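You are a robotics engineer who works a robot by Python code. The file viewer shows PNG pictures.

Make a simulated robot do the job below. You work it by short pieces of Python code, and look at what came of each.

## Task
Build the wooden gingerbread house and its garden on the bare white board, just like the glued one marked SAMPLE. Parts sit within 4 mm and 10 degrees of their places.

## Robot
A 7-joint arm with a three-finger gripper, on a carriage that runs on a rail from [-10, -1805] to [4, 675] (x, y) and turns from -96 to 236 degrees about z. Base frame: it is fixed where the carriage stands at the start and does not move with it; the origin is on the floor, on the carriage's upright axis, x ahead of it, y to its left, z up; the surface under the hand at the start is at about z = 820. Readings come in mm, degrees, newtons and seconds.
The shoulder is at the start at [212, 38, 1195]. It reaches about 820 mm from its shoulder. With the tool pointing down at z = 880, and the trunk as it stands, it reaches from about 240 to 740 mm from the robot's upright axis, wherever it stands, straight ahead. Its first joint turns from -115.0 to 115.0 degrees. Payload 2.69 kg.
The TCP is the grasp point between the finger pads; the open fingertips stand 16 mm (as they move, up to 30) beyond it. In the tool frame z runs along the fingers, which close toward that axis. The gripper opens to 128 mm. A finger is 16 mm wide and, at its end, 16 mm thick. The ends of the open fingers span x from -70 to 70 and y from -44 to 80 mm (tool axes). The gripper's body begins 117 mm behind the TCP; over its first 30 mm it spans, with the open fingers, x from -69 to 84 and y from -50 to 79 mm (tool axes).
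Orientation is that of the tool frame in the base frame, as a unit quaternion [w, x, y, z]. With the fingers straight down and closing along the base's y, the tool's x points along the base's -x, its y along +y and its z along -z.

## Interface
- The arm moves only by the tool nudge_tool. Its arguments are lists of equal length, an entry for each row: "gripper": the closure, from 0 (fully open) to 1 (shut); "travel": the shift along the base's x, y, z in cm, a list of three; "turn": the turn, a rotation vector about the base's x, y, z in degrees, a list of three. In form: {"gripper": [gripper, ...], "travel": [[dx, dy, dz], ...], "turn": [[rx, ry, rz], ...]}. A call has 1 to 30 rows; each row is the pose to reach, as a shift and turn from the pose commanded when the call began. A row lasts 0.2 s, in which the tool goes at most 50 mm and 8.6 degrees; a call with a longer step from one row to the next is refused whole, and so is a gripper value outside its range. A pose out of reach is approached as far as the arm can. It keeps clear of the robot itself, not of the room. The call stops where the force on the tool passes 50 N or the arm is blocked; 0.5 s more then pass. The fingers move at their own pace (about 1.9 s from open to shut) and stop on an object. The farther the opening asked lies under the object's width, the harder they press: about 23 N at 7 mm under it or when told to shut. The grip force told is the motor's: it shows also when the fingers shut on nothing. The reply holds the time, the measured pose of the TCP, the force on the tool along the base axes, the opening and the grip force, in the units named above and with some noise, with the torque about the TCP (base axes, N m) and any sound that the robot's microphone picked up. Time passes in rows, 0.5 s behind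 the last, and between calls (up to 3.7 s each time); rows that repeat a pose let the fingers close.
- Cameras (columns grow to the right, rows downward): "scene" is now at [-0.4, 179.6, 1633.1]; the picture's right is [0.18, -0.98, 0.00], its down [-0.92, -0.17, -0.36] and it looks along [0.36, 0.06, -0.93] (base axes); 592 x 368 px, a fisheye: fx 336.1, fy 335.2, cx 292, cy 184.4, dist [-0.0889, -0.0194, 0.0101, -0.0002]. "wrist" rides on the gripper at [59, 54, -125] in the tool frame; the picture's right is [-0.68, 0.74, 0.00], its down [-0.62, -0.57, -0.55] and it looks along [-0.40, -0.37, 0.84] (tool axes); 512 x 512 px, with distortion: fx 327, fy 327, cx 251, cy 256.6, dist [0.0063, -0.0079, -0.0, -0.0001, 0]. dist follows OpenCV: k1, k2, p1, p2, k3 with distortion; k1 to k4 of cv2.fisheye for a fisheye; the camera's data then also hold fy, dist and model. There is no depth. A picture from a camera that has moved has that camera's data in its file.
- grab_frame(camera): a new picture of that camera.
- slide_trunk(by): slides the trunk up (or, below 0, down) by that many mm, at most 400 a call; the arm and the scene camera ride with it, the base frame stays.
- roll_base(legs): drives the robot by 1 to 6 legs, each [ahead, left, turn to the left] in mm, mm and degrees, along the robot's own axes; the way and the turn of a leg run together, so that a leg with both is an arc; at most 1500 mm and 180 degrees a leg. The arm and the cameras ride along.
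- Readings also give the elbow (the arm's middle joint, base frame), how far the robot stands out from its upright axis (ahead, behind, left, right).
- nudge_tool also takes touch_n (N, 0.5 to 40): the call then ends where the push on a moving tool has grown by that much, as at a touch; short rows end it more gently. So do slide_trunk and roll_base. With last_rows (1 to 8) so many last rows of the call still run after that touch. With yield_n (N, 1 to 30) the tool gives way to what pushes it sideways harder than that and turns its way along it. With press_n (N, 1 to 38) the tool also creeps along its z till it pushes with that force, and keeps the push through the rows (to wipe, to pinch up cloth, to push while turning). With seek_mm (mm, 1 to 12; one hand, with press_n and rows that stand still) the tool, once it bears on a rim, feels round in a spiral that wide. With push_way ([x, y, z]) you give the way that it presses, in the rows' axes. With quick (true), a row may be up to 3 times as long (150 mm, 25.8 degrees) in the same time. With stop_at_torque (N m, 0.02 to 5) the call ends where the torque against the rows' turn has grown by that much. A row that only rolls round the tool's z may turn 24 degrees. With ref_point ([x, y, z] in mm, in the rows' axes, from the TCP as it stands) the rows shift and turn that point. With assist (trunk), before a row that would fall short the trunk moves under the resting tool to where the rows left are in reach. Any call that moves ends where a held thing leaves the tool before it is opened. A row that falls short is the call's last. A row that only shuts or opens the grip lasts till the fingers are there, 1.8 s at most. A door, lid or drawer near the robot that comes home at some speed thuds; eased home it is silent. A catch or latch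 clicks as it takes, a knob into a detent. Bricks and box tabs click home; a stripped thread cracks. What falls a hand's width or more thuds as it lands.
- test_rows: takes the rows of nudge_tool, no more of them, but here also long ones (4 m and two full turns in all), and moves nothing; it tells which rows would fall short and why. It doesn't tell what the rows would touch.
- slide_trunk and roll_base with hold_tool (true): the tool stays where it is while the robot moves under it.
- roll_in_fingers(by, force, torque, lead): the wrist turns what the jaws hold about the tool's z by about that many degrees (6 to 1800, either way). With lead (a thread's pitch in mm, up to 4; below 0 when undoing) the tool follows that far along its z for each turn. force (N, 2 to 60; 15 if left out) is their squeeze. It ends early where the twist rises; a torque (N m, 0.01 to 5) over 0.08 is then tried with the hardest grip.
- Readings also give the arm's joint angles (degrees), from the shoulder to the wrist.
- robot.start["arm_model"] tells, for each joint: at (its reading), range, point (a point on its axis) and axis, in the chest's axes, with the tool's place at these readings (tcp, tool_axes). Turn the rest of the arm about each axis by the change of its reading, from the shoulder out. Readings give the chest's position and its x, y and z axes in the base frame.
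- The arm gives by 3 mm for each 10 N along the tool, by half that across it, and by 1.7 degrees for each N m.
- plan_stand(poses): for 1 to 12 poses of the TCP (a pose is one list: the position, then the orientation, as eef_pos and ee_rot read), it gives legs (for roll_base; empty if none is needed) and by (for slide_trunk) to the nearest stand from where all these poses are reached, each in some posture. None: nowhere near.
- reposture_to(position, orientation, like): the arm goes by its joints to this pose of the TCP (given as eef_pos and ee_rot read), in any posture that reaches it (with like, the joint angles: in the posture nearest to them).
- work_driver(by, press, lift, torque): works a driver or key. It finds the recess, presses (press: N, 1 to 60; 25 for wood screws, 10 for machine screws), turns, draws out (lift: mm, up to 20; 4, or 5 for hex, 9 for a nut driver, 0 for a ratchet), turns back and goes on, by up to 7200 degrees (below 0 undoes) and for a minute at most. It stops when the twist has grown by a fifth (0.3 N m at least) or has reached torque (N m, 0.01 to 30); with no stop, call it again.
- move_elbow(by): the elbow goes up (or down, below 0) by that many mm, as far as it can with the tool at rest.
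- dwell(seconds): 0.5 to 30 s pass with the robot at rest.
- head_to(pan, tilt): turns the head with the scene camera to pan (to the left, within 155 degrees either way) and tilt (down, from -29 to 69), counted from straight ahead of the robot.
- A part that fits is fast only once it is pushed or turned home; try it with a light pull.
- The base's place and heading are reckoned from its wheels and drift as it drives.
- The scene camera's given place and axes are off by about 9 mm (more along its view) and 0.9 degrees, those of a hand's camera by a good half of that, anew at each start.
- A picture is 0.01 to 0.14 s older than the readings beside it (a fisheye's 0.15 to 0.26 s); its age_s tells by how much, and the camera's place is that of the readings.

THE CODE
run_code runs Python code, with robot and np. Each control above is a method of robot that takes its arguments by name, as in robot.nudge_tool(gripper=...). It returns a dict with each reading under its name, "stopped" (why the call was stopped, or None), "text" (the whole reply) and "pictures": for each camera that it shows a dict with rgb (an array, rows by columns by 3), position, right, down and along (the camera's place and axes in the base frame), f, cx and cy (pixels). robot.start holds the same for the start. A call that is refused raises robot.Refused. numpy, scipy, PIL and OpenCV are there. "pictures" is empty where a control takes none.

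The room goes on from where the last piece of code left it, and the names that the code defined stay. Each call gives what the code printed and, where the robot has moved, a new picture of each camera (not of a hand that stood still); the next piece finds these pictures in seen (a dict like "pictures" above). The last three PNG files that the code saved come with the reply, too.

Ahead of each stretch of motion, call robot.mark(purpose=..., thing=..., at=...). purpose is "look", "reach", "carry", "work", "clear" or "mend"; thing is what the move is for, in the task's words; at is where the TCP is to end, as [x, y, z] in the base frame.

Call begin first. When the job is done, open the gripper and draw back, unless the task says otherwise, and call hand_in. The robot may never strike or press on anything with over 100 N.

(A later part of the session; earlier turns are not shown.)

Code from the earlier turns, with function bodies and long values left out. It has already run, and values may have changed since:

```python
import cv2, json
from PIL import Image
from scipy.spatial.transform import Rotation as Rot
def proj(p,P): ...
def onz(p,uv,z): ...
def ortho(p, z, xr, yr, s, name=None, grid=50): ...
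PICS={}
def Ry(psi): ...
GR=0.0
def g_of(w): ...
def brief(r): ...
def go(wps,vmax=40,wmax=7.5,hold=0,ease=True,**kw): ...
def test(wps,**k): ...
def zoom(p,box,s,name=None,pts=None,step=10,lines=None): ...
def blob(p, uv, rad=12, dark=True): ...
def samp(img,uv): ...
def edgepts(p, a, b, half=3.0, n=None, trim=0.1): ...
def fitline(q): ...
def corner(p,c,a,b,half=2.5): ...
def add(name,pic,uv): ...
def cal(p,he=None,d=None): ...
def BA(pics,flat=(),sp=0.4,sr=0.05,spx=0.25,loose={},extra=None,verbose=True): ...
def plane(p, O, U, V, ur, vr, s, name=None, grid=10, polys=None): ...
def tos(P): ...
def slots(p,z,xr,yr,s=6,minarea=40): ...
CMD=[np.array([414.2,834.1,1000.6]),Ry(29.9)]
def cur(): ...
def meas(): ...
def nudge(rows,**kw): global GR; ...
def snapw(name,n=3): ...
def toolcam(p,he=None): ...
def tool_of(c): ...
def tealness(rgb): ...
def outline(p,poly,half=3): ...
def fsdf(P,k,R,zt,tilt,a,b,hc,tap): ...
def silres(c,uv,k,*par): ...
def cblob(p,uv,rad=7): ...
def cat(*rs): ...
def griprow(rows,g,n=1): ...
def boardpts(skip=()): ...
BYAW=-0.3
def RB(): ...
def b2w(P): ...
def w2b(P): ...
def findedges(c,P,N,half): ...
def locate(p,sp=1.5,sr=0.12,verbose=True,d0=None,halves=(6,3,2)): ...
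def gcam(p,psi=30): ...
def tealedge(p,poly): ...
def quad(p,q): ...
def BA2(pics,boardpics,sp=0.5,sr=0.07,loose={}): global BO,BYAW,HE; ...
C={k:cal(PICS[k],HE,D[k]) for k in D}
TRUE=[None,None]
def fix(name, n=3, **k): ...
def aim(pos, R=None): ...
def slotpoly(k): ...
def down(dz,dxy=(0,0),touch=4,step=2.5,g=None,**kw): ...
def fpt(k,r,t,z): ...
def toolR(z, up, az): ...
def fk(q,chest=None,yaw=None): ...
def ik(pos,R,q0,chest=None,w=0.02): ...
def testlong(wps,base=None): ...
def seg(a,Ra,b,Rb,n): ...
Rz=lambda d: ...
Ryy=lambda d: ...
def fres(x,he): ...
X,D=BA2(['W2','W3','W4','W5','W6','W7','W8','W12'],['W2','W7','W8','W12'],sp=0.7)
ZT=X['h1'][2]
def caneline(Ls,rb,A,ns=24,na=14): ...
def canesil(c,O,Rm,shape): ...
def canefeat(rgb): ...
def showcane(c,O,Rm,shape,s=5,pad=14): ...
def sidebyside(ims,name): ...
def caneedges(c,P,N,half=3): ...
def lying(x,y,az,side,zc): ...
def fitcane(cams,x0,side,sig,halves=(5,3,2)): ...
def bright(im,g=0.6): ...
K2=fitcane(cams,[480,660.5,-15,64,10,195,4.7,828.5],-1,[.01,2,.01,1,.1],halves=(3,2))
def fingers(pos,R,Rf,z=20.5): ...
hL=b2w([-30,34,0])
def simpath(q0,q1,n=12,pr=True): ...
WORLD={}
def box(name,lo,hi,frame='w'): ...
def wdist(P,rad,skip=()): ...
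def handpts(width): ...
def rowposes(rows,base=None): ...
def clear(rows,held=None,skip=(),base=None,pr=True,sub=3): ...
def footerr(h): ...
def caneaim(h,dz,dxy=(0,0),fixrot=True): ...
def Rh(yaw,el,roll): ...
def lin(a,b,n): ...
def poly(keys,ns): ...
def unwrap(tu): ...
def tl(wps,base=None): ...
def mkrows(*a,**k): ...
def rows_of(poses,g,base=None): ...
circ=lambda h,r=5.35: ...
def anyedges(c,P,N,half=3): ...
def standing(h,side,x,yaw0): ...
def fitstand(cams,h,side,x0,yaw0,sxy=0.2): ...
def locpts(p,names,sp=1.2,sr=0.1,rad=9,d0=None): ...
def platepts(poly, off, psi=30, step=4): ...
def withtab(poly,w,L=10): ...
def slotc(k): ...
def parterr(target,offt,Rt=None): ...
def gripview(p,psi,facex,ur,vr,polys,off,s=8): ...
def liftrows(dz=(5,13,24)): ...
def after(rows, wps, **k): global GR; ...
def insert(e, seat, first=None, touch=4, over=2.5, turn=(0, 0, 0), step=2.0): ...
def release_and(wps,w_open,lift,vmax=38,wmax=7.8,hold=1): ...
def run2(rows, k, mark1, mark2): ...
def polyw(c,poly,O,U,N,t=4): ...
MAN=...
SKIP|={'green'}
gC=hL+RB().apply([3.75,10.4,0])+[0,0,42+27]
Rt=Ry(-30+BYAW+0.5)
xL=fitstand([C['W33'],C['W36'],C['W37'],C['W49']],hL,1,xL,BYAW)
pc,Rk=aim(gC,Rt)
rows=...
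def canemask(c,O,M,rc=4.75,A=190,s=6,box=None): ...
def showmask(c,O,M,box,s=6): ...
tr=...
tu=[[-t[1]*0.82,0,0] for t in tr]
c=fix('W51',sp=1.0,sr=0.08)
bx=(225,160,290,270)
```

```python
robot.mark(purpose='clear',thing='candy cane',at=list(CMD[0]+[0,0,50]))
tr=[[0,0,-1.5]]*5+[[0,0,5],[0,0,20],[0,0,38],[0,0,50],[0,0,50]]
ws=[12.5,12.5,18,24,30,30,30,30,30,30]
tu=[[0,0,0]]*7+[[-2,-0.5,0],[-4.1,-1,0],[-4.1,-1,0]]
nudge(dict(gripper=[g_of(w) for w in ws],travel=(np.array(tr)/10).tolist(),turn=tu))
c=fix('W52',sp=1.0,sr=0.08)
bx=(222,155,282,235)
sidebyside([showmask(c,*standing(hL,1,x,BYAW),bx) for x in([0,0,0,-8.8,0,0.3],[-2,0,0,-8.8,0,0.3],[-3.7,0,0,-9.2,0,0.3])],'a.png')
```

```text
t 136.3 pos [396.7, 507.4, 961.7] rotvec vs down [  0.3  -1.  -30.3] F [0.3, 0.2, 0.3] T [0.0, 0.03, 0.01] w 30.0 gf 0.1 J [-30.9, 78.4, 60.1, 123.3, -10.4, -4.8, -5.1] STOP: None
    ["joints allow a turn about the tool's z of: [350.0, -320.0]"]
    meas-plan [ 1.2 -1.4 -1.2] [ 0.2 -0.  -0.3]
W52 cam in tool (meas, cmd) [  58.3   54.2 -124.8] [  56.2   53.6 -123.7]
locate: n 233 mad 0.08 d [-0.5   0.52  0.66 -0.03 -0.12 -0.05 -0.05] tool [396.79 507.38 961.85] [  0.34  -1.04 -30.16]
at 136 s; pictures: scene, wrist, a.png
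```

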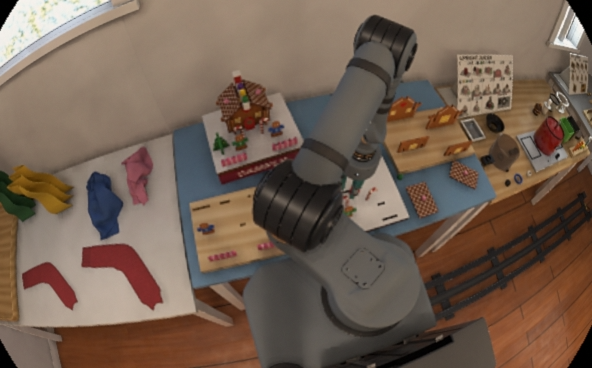

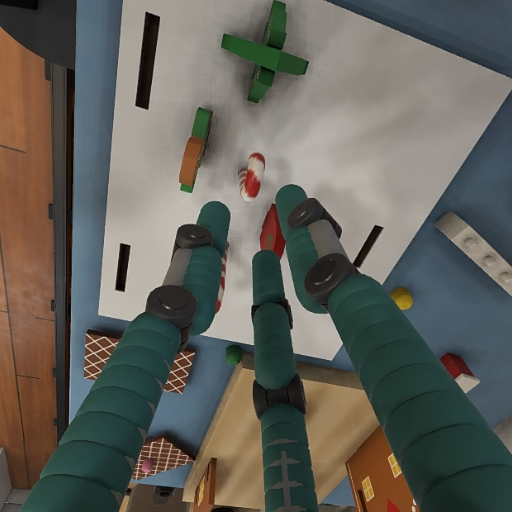

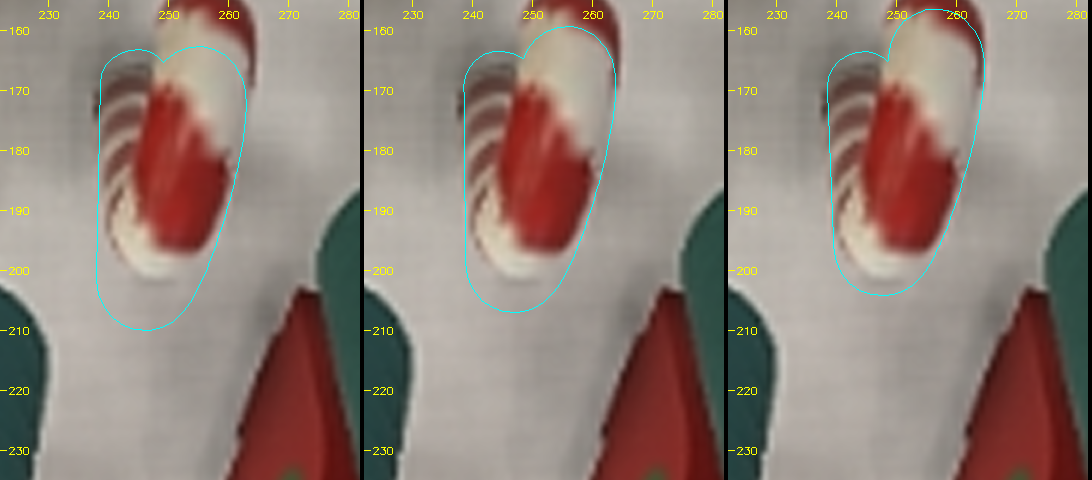

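```python
bx=(228,145,276,215)
sidebyside([showmask(c,*standing(hL,1,x,BYAW),bx) for x in([-4.5,0.5,0,-9.2,0,0.37],[-5.2,0.5,0,-9.2,0,0.37],[-5.8,0.5,0,-9.2,0,0.37])],'a.png')
sidebyside([bright(zoom(C[k],(int(q[0])-14,int(q[1])-14,int(q[0])+14,int(q[1])+14),14,lines=[proj(C[k],circ(hL,5.4))]),.7) for k in('W49','W50','W51','W52') for q in [proj(C[k],hL)[0]]],'b.png')
```

```text
at 136 s; pictures: a.png, b.png
```

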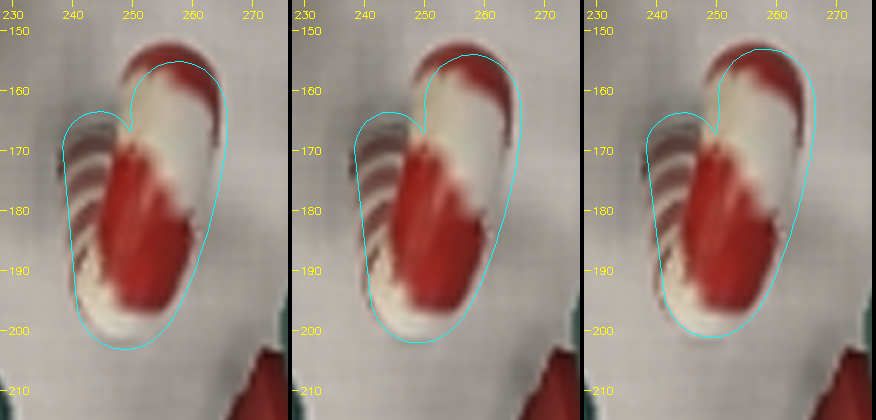

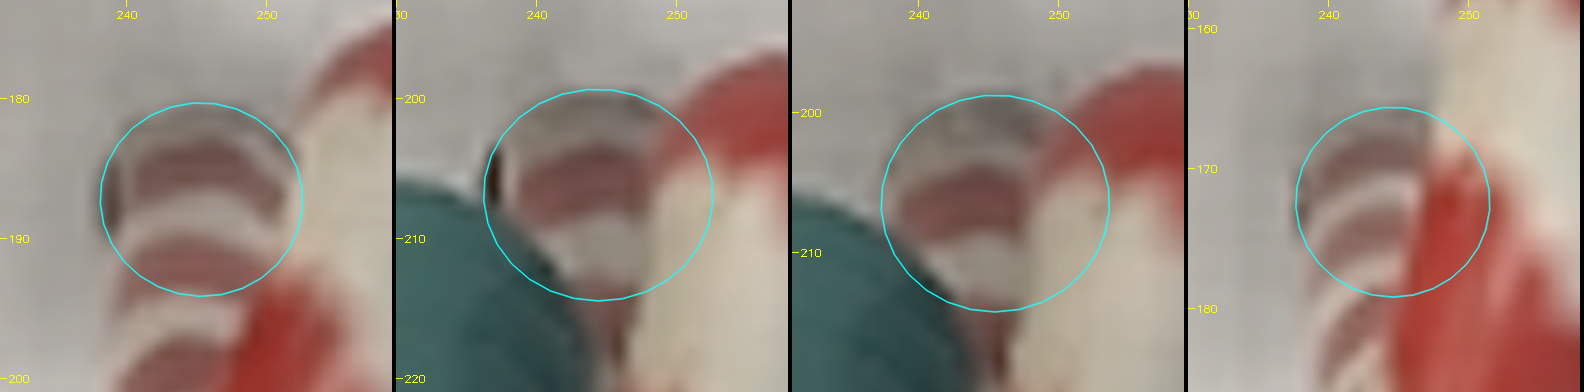

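```python
CMD[0]=TRUE[0].copy()
Rx=lambda d:Rot.from_euler('x',d,degrees=True)
piv=hL+[0,0.4,0]; rel=RB().apply([3.75,10,69])
gp=piv+Rx(-5.8).apply(rel)+[0.3,0,0]; gR=Rx(-5.8)*Ry(-30+BYAW)
robot.mark(purpose='mend',thing='candy cane',at=list(gp))
pc,Rk=aim(gp,gR)
rows=mkrows([(pc+[0,3.3,33],Rk,g_of(33)),(pc,Rk,None)],vmax=12,wmax=2.5); rows=griprow(rows,g_of(33),1)
clear(rows,skip=('caneL',)); nudge(rows)
c=fix('W53',sp=1.0,sr=0.08); print(TRUE[0]-gp,(TRUE[1]*gR.inv()).as_rotvec(degrees=True))
Image.fromarray(showmask(c,*standing(hL,1,[-5.8,0.3,0,-9.2,0,0.37],BYAW),(200,170,310,280),s=5)).save('a.png')
```

```text
clearance [22, 16, (10.7, 'green', 'finger2'), (5.9, 'green', 'finger2'), (5.5, 'green', 'finger2'), (5.5, 'green', 'finger2'), (5.2, 'green', 'joint2'), (5.2, 'green', 'joint2')]
t 138.2 pos [396.3, 519.6, 910.4] rotvec vs down [ -5.9  -1.5 -30.2] F [-0.2, 1.1, -0.1] T [-0.01, 0.0, 0.03] w 32.9 gf 0.1 J [-71.8, 111.8, 74.3, 93.2, -30.9, 11.2, 14.3] STOP: None
    ["joints allow a turn about the tool's z of: [170.0, -310.0]"]
    meas-plan [-0.5 -0.6  0.9] [-0.1  0.1 -0. ]
W53 cam in tool (meas, cmd) [  60.8   55.5 -124.2] [  60.9   54.9 -124.9]
locate: n 199 mad 0.07 d [-0.44 -0.5   0.27  0.05 -0.12 -0.05 -0.01] tool [395.11 520.89 909.39] [ -5.86  -1.58 -30.06]
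[-1.66182404  0.71915385 -0.1566629 ] [-0.19840801  0.01651238  0.256919  ]
at 138 s; pictures: scene, wrist, a.png
```

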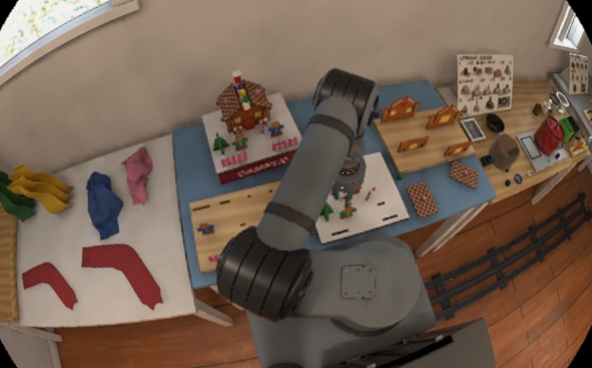

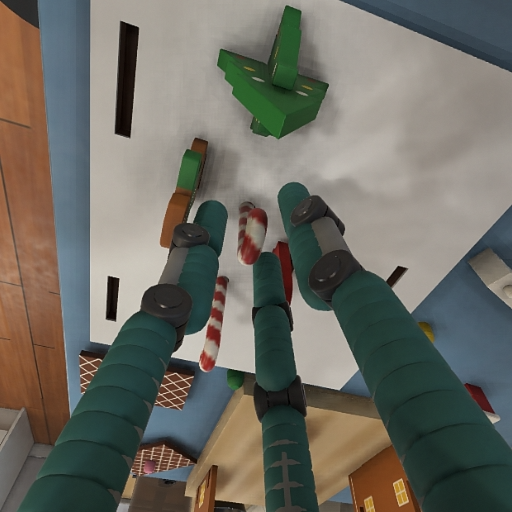

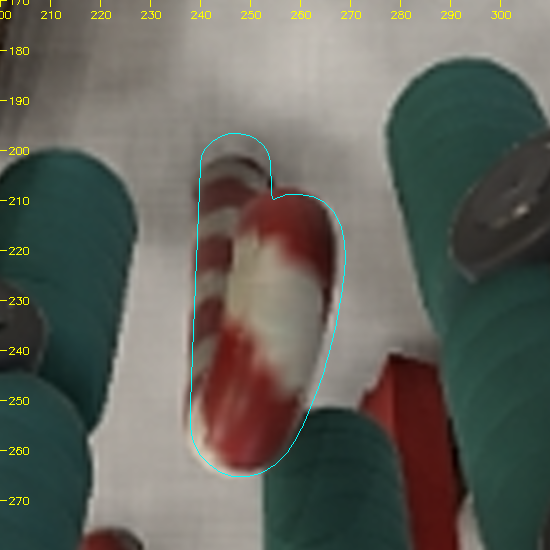

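```python
gp=gp+[-0.5,0,0]; pc,Rk=aim(gp,gR); off=pc-gp
ps=[(pc,Rk)]*4; gs=[g_of(w) for w in(26,20,11.5,11.5)]
for t in(0.25,0.5,0.75,1,1,1):
    Rr=Rx(6.8*t); ps.append((off+piv+Rr.apply(gp-piv)+[0.2*t,1.1*min(2*t,1),-0.3*t],Rr*Rk)); gs.append(g_of(11.5))
nudge(rows_of(ps,gs))
c=fix('W54',sp=1.0,sr=0.08); print(TRUE[0]-(piv+rel))
bx=(225,185,280,275); q=proj(c,hL)[0]
sidebyside([showmask(c,*standing(hL,1,x,BYAW),bx) for x in([1.0,0,0,-8.8,0,0.4],[0,0,0,-8.8,0,0.4],[-1,0,0,-8.8,0,0.4])]+[bright(zoom(c,(int(q[0])-14,int(q[1])-14,int(q[0])+14,int(q[1])+14),14,lines=[proj(c,circ(hL,5.4))]),.7)],'a.png')
```

```text
t 140.9 pos [397.7, 512.8, 910.1] rotvec vs down [  1.    0.5 -30.4] F [0.7, 1.2, -0.1] T [-0.01, 0.0, 0.0] w 14.8 gf 10.8 J [-33.4, 80.1, 70.9, 113.7, -10.6, -4.3, -4.3] STOP: None
    ['mean force: [0.75, 0.21, -0.05]', "joints allow a turn about the tool's z of: [350.0, -320.0]"]
    meas-plan [-0.4  0.4 -0.8] [0.1 0.2 0.1]
W54 cam in tool (meas, cmd) [  59.5   54.3 -126.8] [  59.8   54.4 -126.1]
locate: n 230 mad 0.08 d [ 0.18  0.17 -0.47 -0.05 -0.1  -0.01 -0.01] tool [397.78 513.27 911.06] [  1.16   0.33 -30.31]
[1.31111161 0.01616807 0.15105911]
at 141 s; pictures: scene, wrist, a.png
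```

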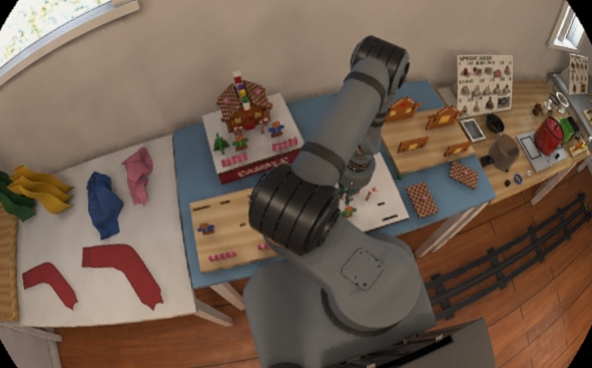

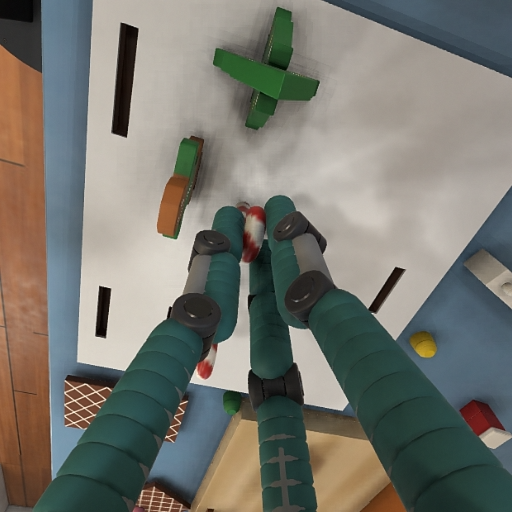

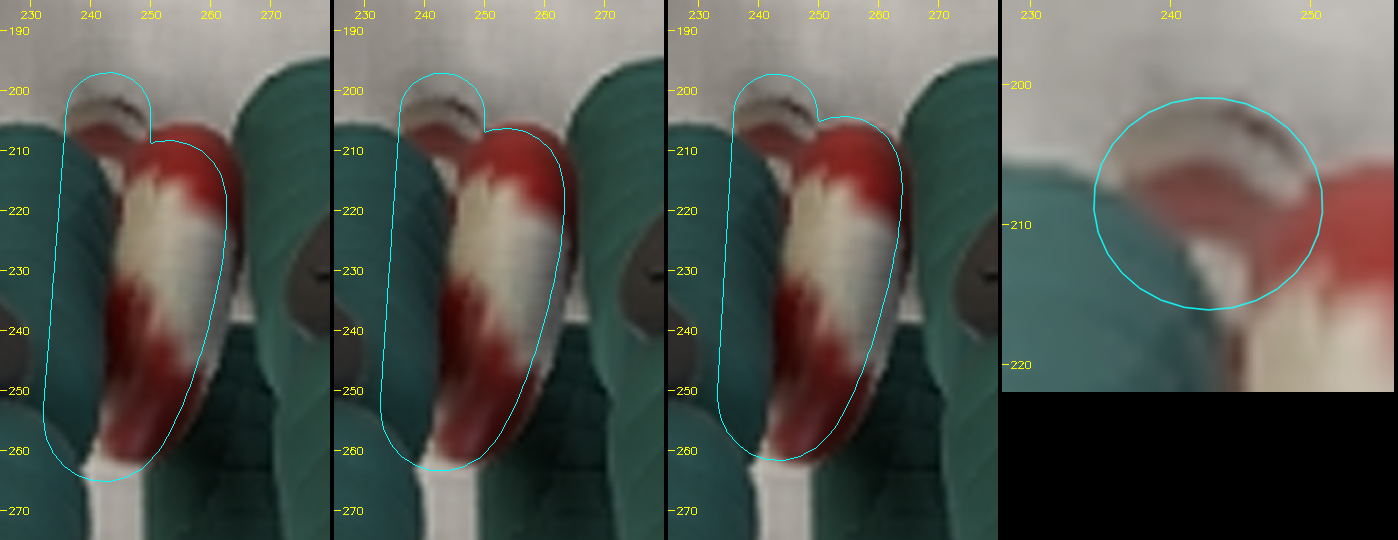

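```python
tr=[[-0.5,0,0],[-1,0,0],[-1,0,0],[-1,0,0]]; tu=[[0.45,-0.5,0],[0.9,-1,0],[0.9,-1,0],[0.9,-1,0]]
nudge(dict(gripper=[GR]*len(tr),travel=(np.array(tr)/10).tolist(),turn=tu))
c=fix('W55',sp=1.0,sr=0.08); print(TRUE[0]-(piv+rel))
q=proj(c,hL)[0]
sidebyside([showmask(c,*standing(hL,1,x,BYAW),bx) for x in([1.0,0,0,-8.8,0,0.4],[0,0,0,-8.8,0,0.4],[-1,0,0,-8.8,0,0.4])]+[bright(zoom(c,(int(q[0])-14,int(q[1])-14,int(q[0])+14,int(q[1])+14),14,lines=[proj(c,circ(hL,5.4))]),.7)],'a.png')
```

```text
t 141.9 pos [397.1, 512.4, 911.5] rotvec vs down [  2.1  -0.2 -30.3] F [0.7, -2.0, -0.5] T [-0.15, -0.06, 0.0] w 14.8 gf 10.7 J [-29.0, 76.5, 70.8, 116.8, -13.9, -7.9, 0.1] STOP: None
    ['mean force: [0.2, -1.96, -0.53]', "joints allow a turn about the tool's z of: [170.0, -320.0]"]
    meas-plan [-0.  -0.   0.6] [-0.   0.2  0.2]
W55 cam in tool (meas, cmd) [  59.4   55.2 -124.8] [  59.1   55.3 -125.4]
locate: n 230 mad 0.08 d [-0.02  0.41  0.44 -0.04 -0.09 -0.01 -0.02] tool [397.14 513.68 911.44] [  2.12  -0.25 -30.32]
[0.66804236 0.42895491 0.5321084 ]
at 142 s; pictures: scene, wrist, a.png
```

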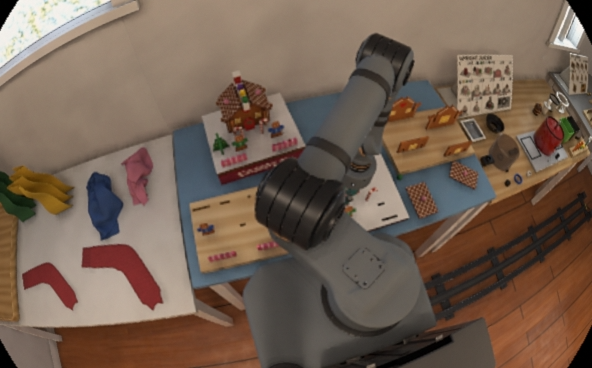

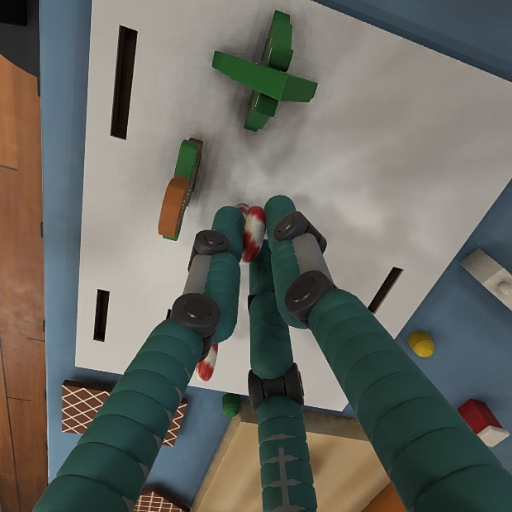

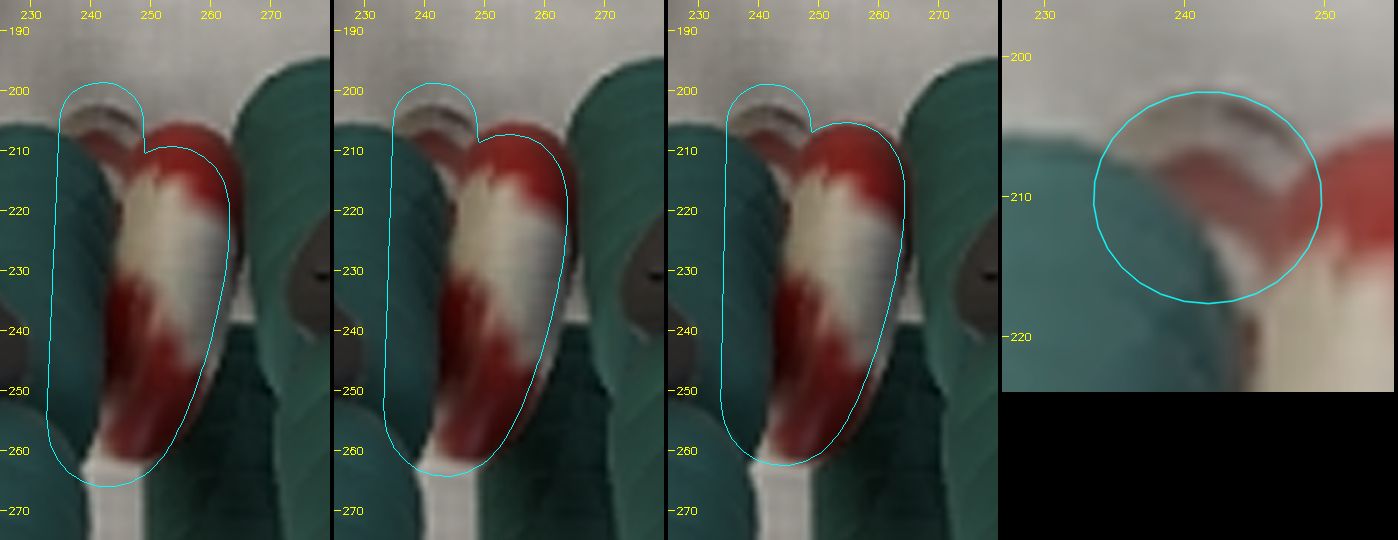

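```python
tr=[[-0.2,-0.4,-1.0],[-0.4,-0.8,-2.0],[-0.4,-0.8,-2.0],[-0.4,-0.8,-2.0]]
nudge(dict(gripper=[GR]*len(tr),travel=(np.array(tr)/10).tolist(),turn=[[0,0,0]]*len(tr)))
robot.mark(purpose='clear',thing='candy cane',at=list(CMD[0]+[0,0,52]))
tr=[[0,0,0.6],[0,0,1.2],[0,0,1.2],[0,0,1.2],[0,0,8],[0,0,24],[0,0,42],[0,0,52],[0,0,52]]
ws=[15,19,25,31,31,31,31,31,31]
tu=[[0,0,0]]*6+[[-1,0,0],[-2,0,0],[-2,0,0]]
nudge(dict(gripper=[g_of(w) for w in ws],travel=(np.array(tr)/10).tolist(),turn=tu))
c=fix('W56',sp=1.0,sr=0.08)
q=proj(c,hL+[0,10,50])[0].astype(int); bx=(q[0]-30,q[1]-40,q[0]+25,q[1]+40)
sidebyside([showmask(c,*standing(hL,1,x,BYAW),bx) for x in([0,0,0,-8.8,0,0.3],[-2,0,0,-8.8,0,0.3],[-4,0,0,-9.2,0,0.3])],'a.png')
```

```text
t 142.7 pos [394.9, 512.6, 910.9] rotvec vs down [  2.4  -0.5 -30.2] F [2.1, -0.1, 4.7] T [0.05, -0.12, 0.0] w 14.7 gf 10.8 J [-28.1, 76.0, 71.0, 117.2, -14.8, -8.5, 0.7] STOP: None
    ['mean force: [2.26, 0.68, 4.05]', "joints allow a turn about the tool's z of: [170.0, -320.0]"]
    meas-plan [-1.8  1.   2. ] [ 0.3 -0.1  0.3]
t 146.4 pos [396.4, 511.7, 962.6] rotvec vs down [  0.5  -0.9 -30.5] F [-1.2, -0.7, -0.1] T [0.02, 0.02, -0.02] w 30.9 gf 0.0 J [-33.3, 80.4, 60.4, 122.5, -12.3, -4.1, -2.9] STOP: None
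    ["joints allow a turn about the tool's z of: [350.0, -320.0]"]
    meas-plan [-0.3  0.1  1.7] [ 0.3 -0.  -0.1]
W56 cam in tool (meas, cmd) [  60.1   54.7 -125.9] [  60.1   54.2 -127.9]
locate: n 232 mad 0.08 d [ 0.16  0.37 -1.06  0.06 -0.14 -0.04 -0.05] tool [395.89 512.64 962.23] [  0.38  -0.98 -30.43]
at 146 s; pictures: scene, wrist, a.png
```

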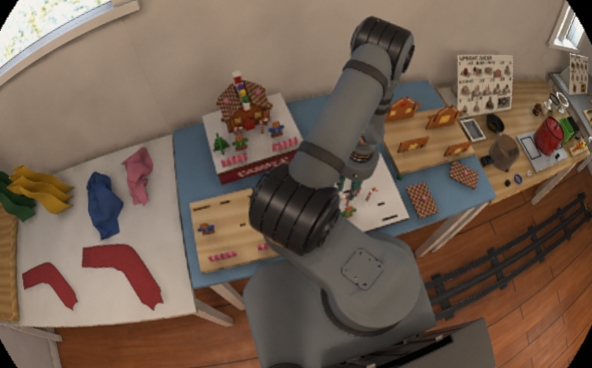

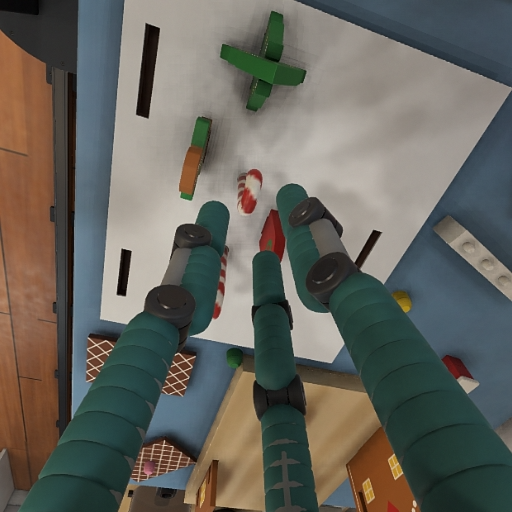

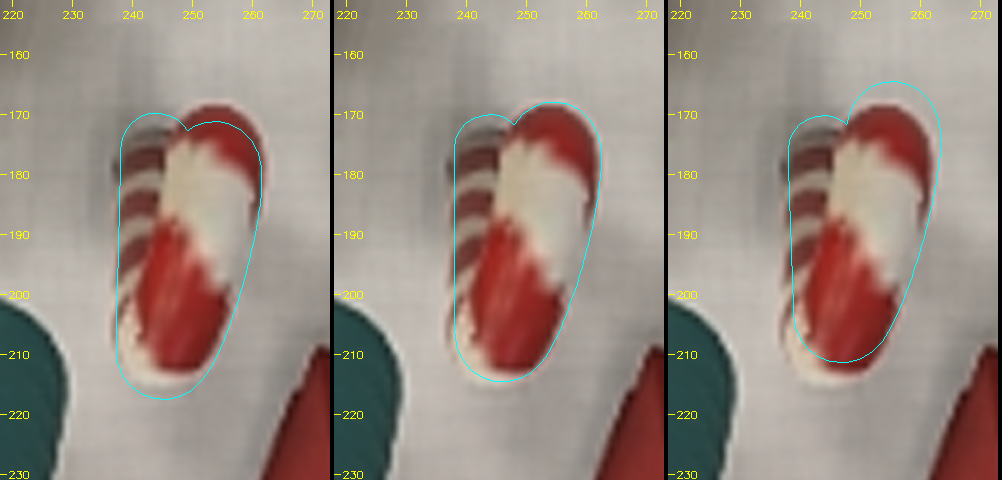

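```python
CMD[0]=TRUE[0].copy(); CMD[1]=TRUE[1]
Bm=np.array([415.6,944.1,ZT]); gBl=np.array([411.85,940.1,899.])
robot.mark(purpose='reach',thing='blue gingerbread man',at=list(gBl))
rows=griprow(mkrows([([410,570,972],Ry(-22),None),([412,915,968],Ry(28),g_of(38)),([411.85,940.1,955],Ry(29.8),None)],vmax=42),g_of(38),1)
clear(rows); t=tl(rowposes(rows)+[(gBl,Ry(30))]); print(t)
if 'every' in t:
    nudge(rows)
    p=snapw('W57'); X['dA_s']=None; c=locpts(p,['h2','ds','bb1','bb3'],rad=5); C['W57']=c
    plane(c,[411.6,944.1,ZT],[0,-1,0],[0,0,1],(-40,40),(-10,90),6,'a.png',polys=[MAN])
```

```text
clearance [23, 17, 18, 29, 61, 83, 83, 83, 48, 25, 20, (13.5, 't_blue', 'finger1'), (13.5, 't_blue', 'finger1')]
every row is in reach
t 149.7 pos [413.3, 939.6, 954.1] rotvec vs down [-0.2  0.  29.7] F [0.0, -0.3, -0.8] T [-0.01, -0.02, 0.02] w 37.9 gf 0.1 J [-75.8, 49.8, 64.6, 107.1, -4.0, 9.7, -5.1] STOP: None
    ["joints allow a turn about the tool's z of: [190.0, -350.0]"]
    meas-plan [ 1.4 -0.5 -0.9] [-0.2 -0.1 -0.1]
W57 cam in tool (meas, cmd) [  58.7   54.6 -124.7] [  57.5   54.1 -123.6]
locpts 4 res [0.2 0.3 0.1 0.2] d [-0.69  0.89  1.53 -0.01  0.03 -0.03] tool [412.65 940.72 954.91] [-0.23  0.06 29.66]
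at 150 s; pictures: scene, wrist, a.png
```

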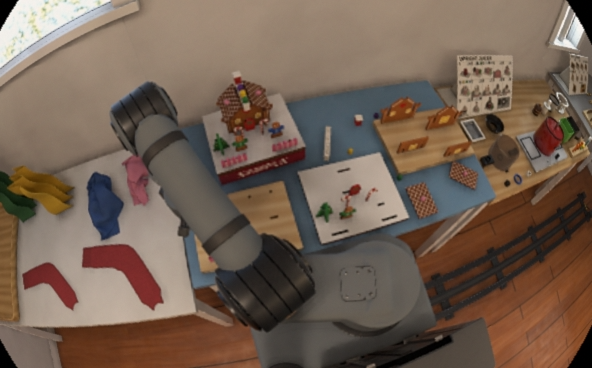

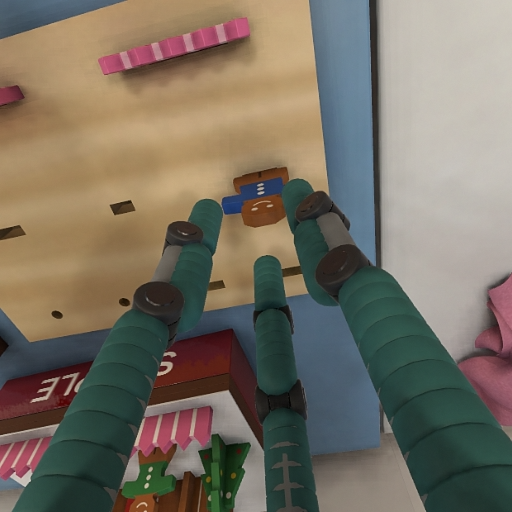

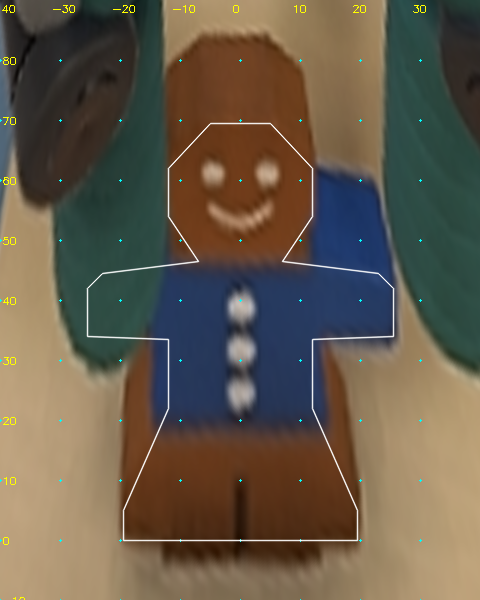

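```python
pc,Rk=aim(gBl,Ry(29.8))
nudge(griprow(mkrows([(pc+[0,0,38],Rk,None),(pc,Rk,None)],vmax=14),1.0,2))
p=snapw('W58'); c=locpts(p,['h2','ds','h1']); C['W58']=c
offM=Ry(30).apply(TRUE[1].inv().apply(Bm-TRUE[0])); print(offM)
Image.fromarray(gripview(p,30,-0.25,(-35,35),(-15,85),[MAN],offM,s=7)).save('a.png')
```

```text
t 152.2 pos [413.0, 938.0, 898.7] rotvec vs down [ 0.   0.1 29.9] F [0.2, 1.0, 0.1] T [-0.03, 0.02, -0.02] w 15.1 gf 23.7 J [-74.0, 47.8, 75.1, 101.0, -1.1, 4.7, -5.5] STOP: None
    ['mean force: [0.3, -0.32, 0.84]', "joints allow a turn about the tool's z of: [190.0, -330.0]"]
    meas-plan [ 2.  -1.5 -0.4] [-0.3  0.1 -0. ]
W58 cam in tool (meas, cmd) [  59.4   55.  -124.6] [  58.    53.1 -124.2]
locpts 3 res [0.2 0.  0.2] d [-0.52  0.48 -0.67  0.03  0.03 -0.01] tool [412.   938.59 897.39] [-0.08  0.07 29.94]
[  3.63930053   5.59882947 -49.29678634]
at 152 s; pictures: scene, wrist, a.png
```

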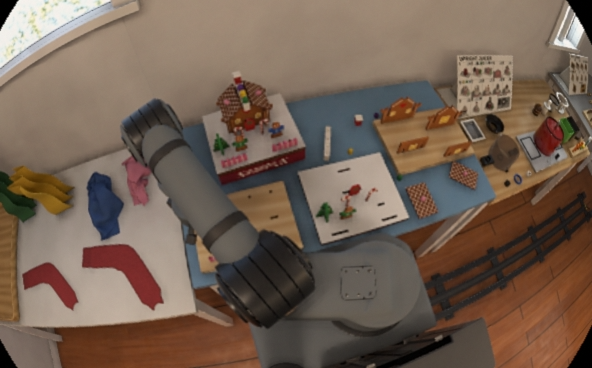

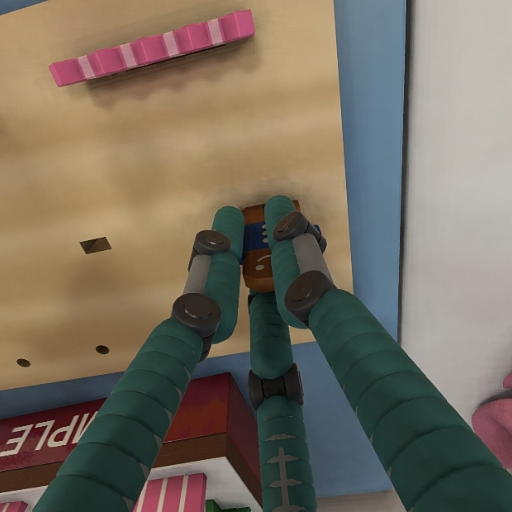

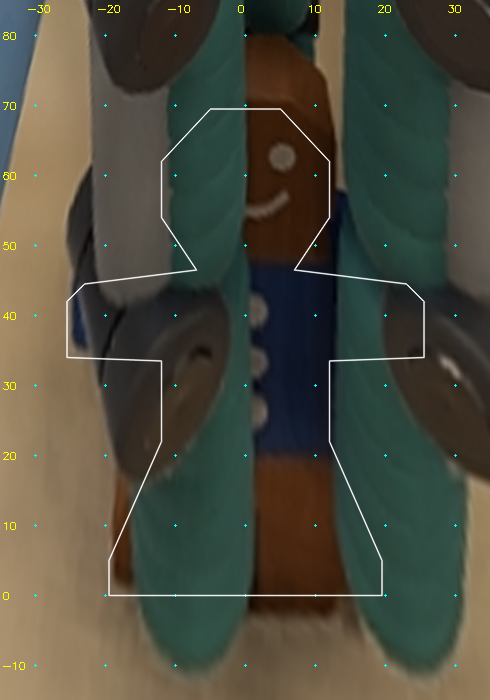

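```python
del WORLD['t_blue']
offM=np.array([3.8,4.85,-49.8]); oM=Ry(30).inv().apply(offM); held=platepts(withtab(MAN,24),offM,30)
T=slotc('blue'); Rt=Ry(30+BYAW); hov=T-Rt.apply(oM)+[0,0,17]
CMD[0]=TRUE[0].copy()
robot.mark(purpose='carry',thing='blue gingerbread man',at=list(T-Rt.apply(oM)))
rows=griprow(after(liftrows(),[([408,900,960],None,None),([390,680,1005],None,None),([368,470,1003],None,None),(hov+[-4,-6,62],Rt,None),(hov,Rt,None)],vmax=42),1.0,2)
cl=clear(rows,held,skip=('trayL','board','table')); t=tl(rowposes(rows)); print(t)
if 'every' in t and min(cl)[0]>3:
    nudge(rows); c=fix('W59',sp=1.0,sr=0.08); e=parterr(T,oM,Rt)
    sidebyside([gripview(PICS['W59'],30,-0.25,(-35,35),(-15,85),[withtab(MAN,24,8.7)],offM,s=7),zoom(c,(200,160,320,280),5,lines=[proj(c,slotpoly('blue'))])],'a.png')
```

```text
clearance [66, 67, 68, 70, 76, 79, 79, 80, 81, 83, 57, 24, (14.3, 'treeB', 'held'), (14.2, 'treeB', 'held'), 28, 27, 20, 20, 16, (10.9, 'caneR', 'joint3'), (10.9, 'caneR', 'joint3'), (10.9, 'caneR', 'joint3')]
every row is in reach
t 156.8 pos [358.8, 390.2, 910.2] rotvec vs down [-0.2  0.  29.4] F [0.6, 0.3, 0.5] T [-0.01, -0.02, 0.01] w 15.1 gf 23.0 J [-14.1, 77.1, 71.1, 108.3, -18.6, 0.4, -74.6] STOP: None
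    ['mean force: [0.03, -0.28, -0.84]', "joints allow a turn about the tool's z of: [270.0, -240.0]"]
    meas-plan [-1.4  1.   1.5] [-0.2 -0.1 -0.2]
W59 cam in tool (meas, cmd) [  59.2   53.8 -125.8] [  59.5   56.1 -127.2]
locate: n 168 mad 0.09 d [-0.26  1.14 -0.29  0.11 -0.04 -0.07 -0.03] tool [358.7  390.51 910.47] [-0.29  0.03 29.42]
part-target [-1.41  1.03 18.75] [-0.29 -0.05 -0.24]
at 157 s; pictures: scene, wrist, a.png
```

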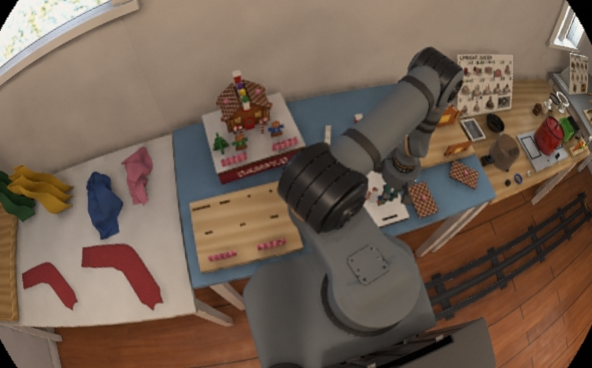

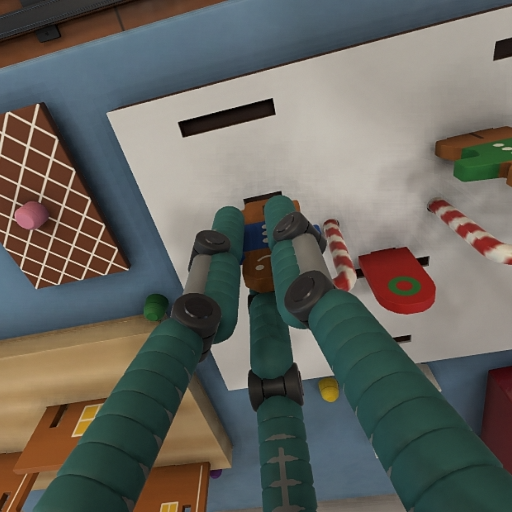

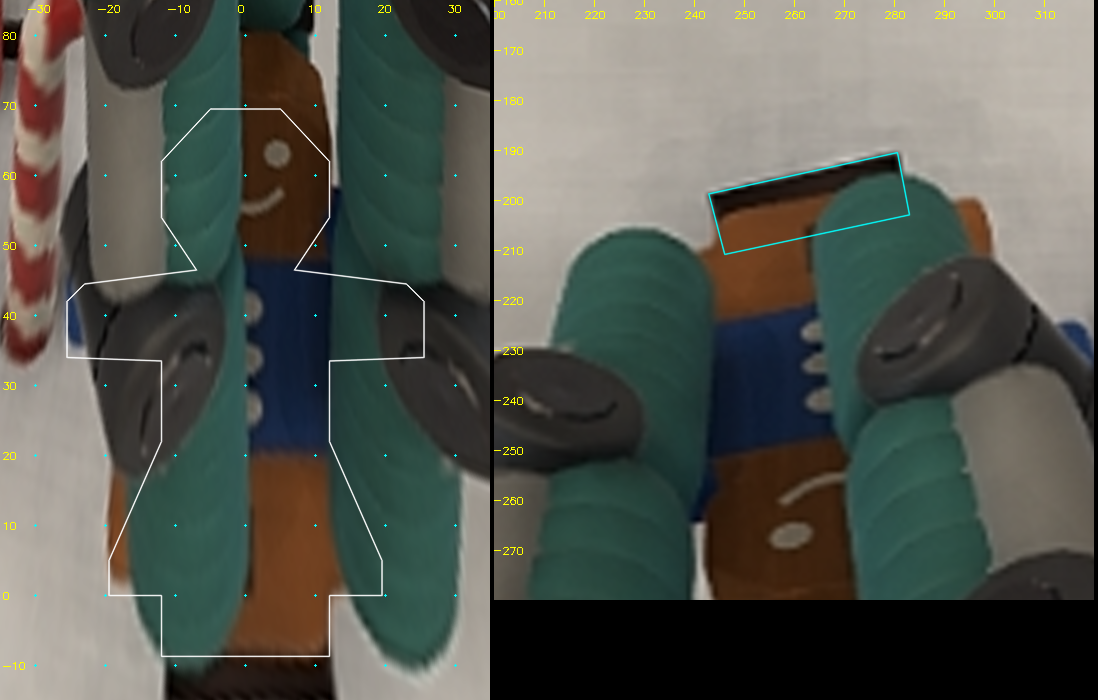

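```python
offM=np.array([3.8,4.55,-49.8]); oM=Ry(30).inv().apply(offM); e=parterr(T,oM,Rt)
insert(e,0)
SKIP|={'blue'}
c=fix('W60',sp=1.0,sr=0.08); parterr(T,oM,Rt)
```

```text
part-target [-1.42  0.73 18.75] [-0.29 -0.05 -0.24]
t 159.4 pos [361.1, 389.6, 892.1] rotvec vs down [-0.2  0.1 29.4] F [1.0, -0.3, 0.4] T [0.01, -0.01, 0.0] w 15.1 gf 22.2 J [-14.6, 77.4, 74.9, 104.5, -18.8, 0.5, -74.3] STOP: stopped in row 10: the force on the tool changed by as much as was asked; the commanded pose now lies on the row's line, as far along as the tool got
    ["joints allow a turn about the tool's z of: [360.0, -240.0]", "stopped in row 10: the force on the tool changed by as much as was asked; the commanded pose now lies on the row's line, as far along as the tool got"]
    meas-plan [-0.5  1.1  4.1] [-0.3  0.1 -0.2]
W60 cam in tool (meas, cmd) [  59.2   54.2 -125.4] [  58.7   54.8 -125.4]
locate: n 139 mad 0.09 d [-0.89  0.2  -0.92  0.07 -0.08 -0.11 -0.05] tool [360.44 389.32 891.48] [-0.31  0.01 29.46]
part-target [ 0.34 -0.47 -0.24] [-0.3  -0.07 -0.19]
at 159 s; pictures: scene, wrist
```

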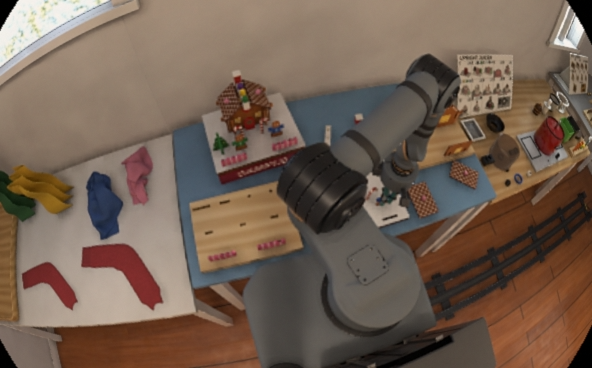

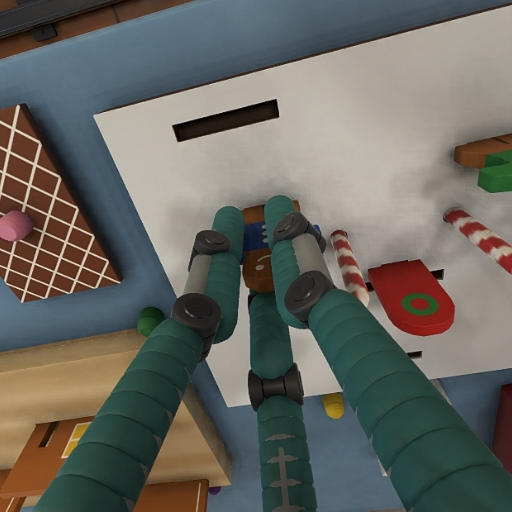

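```python
box('blue',(-62,-101,0),(-54,-49,70),'b')
FEN=[(-42.5,0),(-42.5,26.5),(-36,33),(-29,26.5),(-25,26.5),(-18,33),(-11,26.5),(-7,26.5),(0,33),(7,26.5),(11,26.5),(18,33),(25,26.5),(29,26.5),(36,33),(42.5,26.5),(42.5,0)]
a=ortho(C['W58'],ZT+26.5,(305,340),(855,965),8,grid=10); b=ortho(C['W4'],ZT+26.5,(305,340),(705,815),8,grid=10)
Image.fromarray(np.vstack([a,b])).save('a.png')
CMD[0]=TRUE[0].copy()
rows,k=release_and([([345,470,975],Ry(29.8),None),([335,680,972],None,None),([321,890,945],None,g_of(36)),([320.3,909,925],None,None)],25,62,vmax=42)
cl=clear(rows,skip=('board',)); t=tl(rowposes(rows)+[(np.array([320.3,909,881]),Ry(30))]); print(t)
if 'every' in t:
    run2(rows,k,dict(purpose='clear',thing='blue gingerbread man',at=list(CMD[0]+[0,0,62])),dict(purpose='reach',thing='fence',at=[320.3,909,881]))
    p=snapw('W61')
```

```text
clearance [(0.8, 'blue', 'joint1'), (0.8, 'blue', 'joint1'), (1.8, 'blue', 'finger1'), (1.8, 'blue', 'finger1'), (5.7, 'blue', 'finger1'), 18, 24, 35, 34, 20, 19, 37, 60, 55, 50, 45, 40, 30, 18, 18]
every row is in reach
t 161.1 pos [359.8, 388.5, 953.7] rotvec vs down [-0.5  0.  29.5] F [0.1, -0.5, -0.2] T [0.01, 0.0, 0.01] w 24.5 gf 0.0 J [-9.0, 71.2, 62.1, 117.1, -18.7, 0.5, -73.7] STOP: None
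    ["joints allow a turn about the tool's z of: [360.0, -240.0]"]
    meas-plan [-0.6 -0.8  0.2] [-0.4 -0.1 -0.1]
t 165.0 pos [321.0, 907.5, 925.8] rotvec vs down [-0.1  0.1 29.5] F [1.6, 0.8, 0.2] T [0.0, 0.02, 0.03] w 41.1 gf 0.1 J [-106.1, 84.4, 68.9, 109.8, -5.7, 1.6, -3.6] STOP: None
    ["joints allow a turn about the tool's z of: [340.0, -320.0]"]
    meas-plan [ 0.7 -1.5  0.8] [-0.1  0.1 -0.3]
W61 cam in tool (meas, cmd) [  58.5   54.5 -124.7] [  58.1   53.3 -125.6]
at 165 s; pictures: scene, wrist, a.png
```

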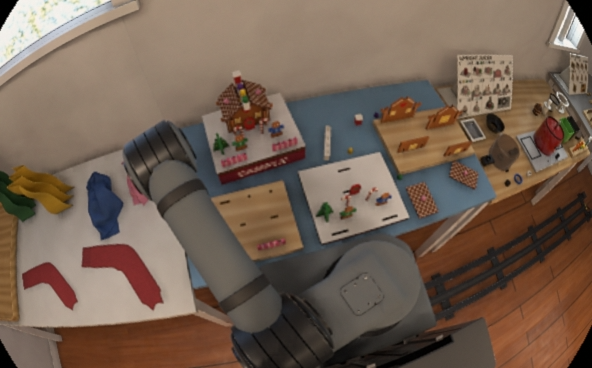

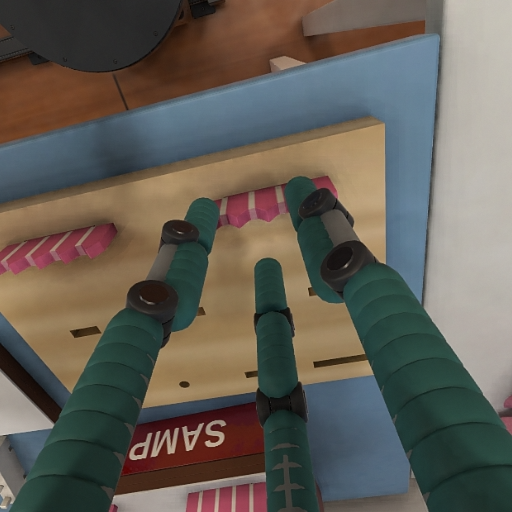

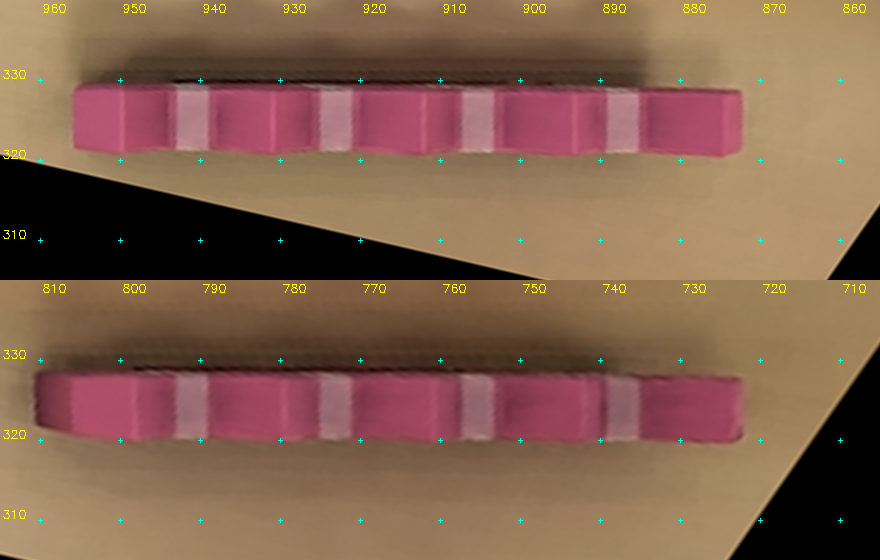

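```python
F2=np.array([325.1,914.1,ZT]);F1=np.array([324.2,764.2,ZT])
X['gs']=onz(C['W57'],cblob(PICS['W57'],(10,233),14),ZT)
c=locpts(PICS['W61'],['h1'],sp=1.0); C['W61']=c
STR=[[(u-2,0),(u-2,26.5),(u+2,26.5),(u+2,0)] for u in(-26.9,-9,9,26.9)]
plane(c,F2-[4,0,0],[0,-1,0],[0,0,1],(-55,55),(-15,55),8,'a.png',polys=[FEN]+STR);
```

```text
Traceback (most recent call last):
  File "code107", line 3, in <module>
    X['gs']=onz(C['W57'],cblob(PICS['W57'],(10,233),14),ZT)
                         ~~~~~^^^^^^^^^^^^^^^^^^^^^^^^^
  File "code18", line 6, in cblob
    big=cv2.resize(s,None,fx=8,fy=8,interpolation=cv2.INTER_CUBIC)
cv2.error: OpenCV(4.12.0) /io/opencv/modules/imgproc/src/resize.cpp:4208: error: (-215:Assertion failed) !ssize.empty() in function 'resize'
at 165 s; pictures: none, as the robot has not moved
```

```python
c=locpts(PICS['W61'],['h1'],sp=1.0); C['W61']=c
STR=[[(u-2,0),(u-2,26.5),(u+2,26.5),(u+2,0)] for u in(-26.9,-9,9,26.9)]
plane(c,F2-[4,0,0],[0,-1,0],[0,0,1],(-55,55),(-15,55),8,'a.png',polys=[FEN]+STR);
```

```text
locpts 1 res [0.1] d [-1.46 -1.7  -0.23 -0.02  0.04 -0.09] tool [319.99 905.88 925.06] [-0.17  0.1  29.48]
at 165 s; pictures: a.png
```

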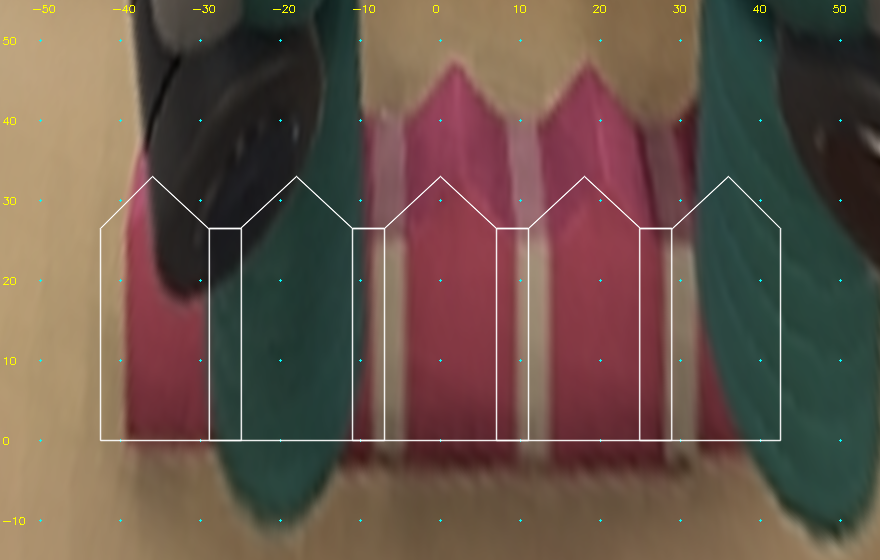

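```python
TRUE[0]=TRUE[0]+[0.65,2.8,0]
gF=F2+[-3.75,0,33]; pc,Rk=aim(gF)
robot.mark(purpose='reach',thing='fence',at=list(gF))
nudge(griprow(mkrows([(pc+[0,0,32],Rk,None),(pc,Rk,None)],vmax=14),1.0,2))
p=snapw('W62'); c=cal(p); TRUE[0],TRUE[1]=tool_of(c); print(TRUE[0])
offF=np.array([3.8,0,ZT-TRUE[0][2]])
Image.fromarray(gripview(p,30,0.3,(-55,55),(-15,55),[FEN]+STR,offF,s=8)).save('a.png')
```

```text
t 167.5 pos [320.7, 913.2, 879.7] rotvec vs down [-0.1  0.2 29.5] F [0.2, -0.8, -0.2] T [0.02, -0.03, 0.01] w 15.2 gf 22.9 J [-107.3, 84.8, 77.7, 101.2, -6.5, 1.4, -1.9] STOP: None
    ['mean force: [0.16, 0.1, -0.21]', "joints allow a turn about the tool's z of: [340.0, -320.0]"]
    meas-plan [-0.3 -1.2 -1.3] [-0.2  0.2 -0.3]
W62 cam in tool (meas, cmd) [  57.7   54.2 -125.5] [  57.8   53.7 -124.4]
[322.18236153 913.7819044  879.99550214]
at 168 s; pictures: scene, wrist, a.png
```

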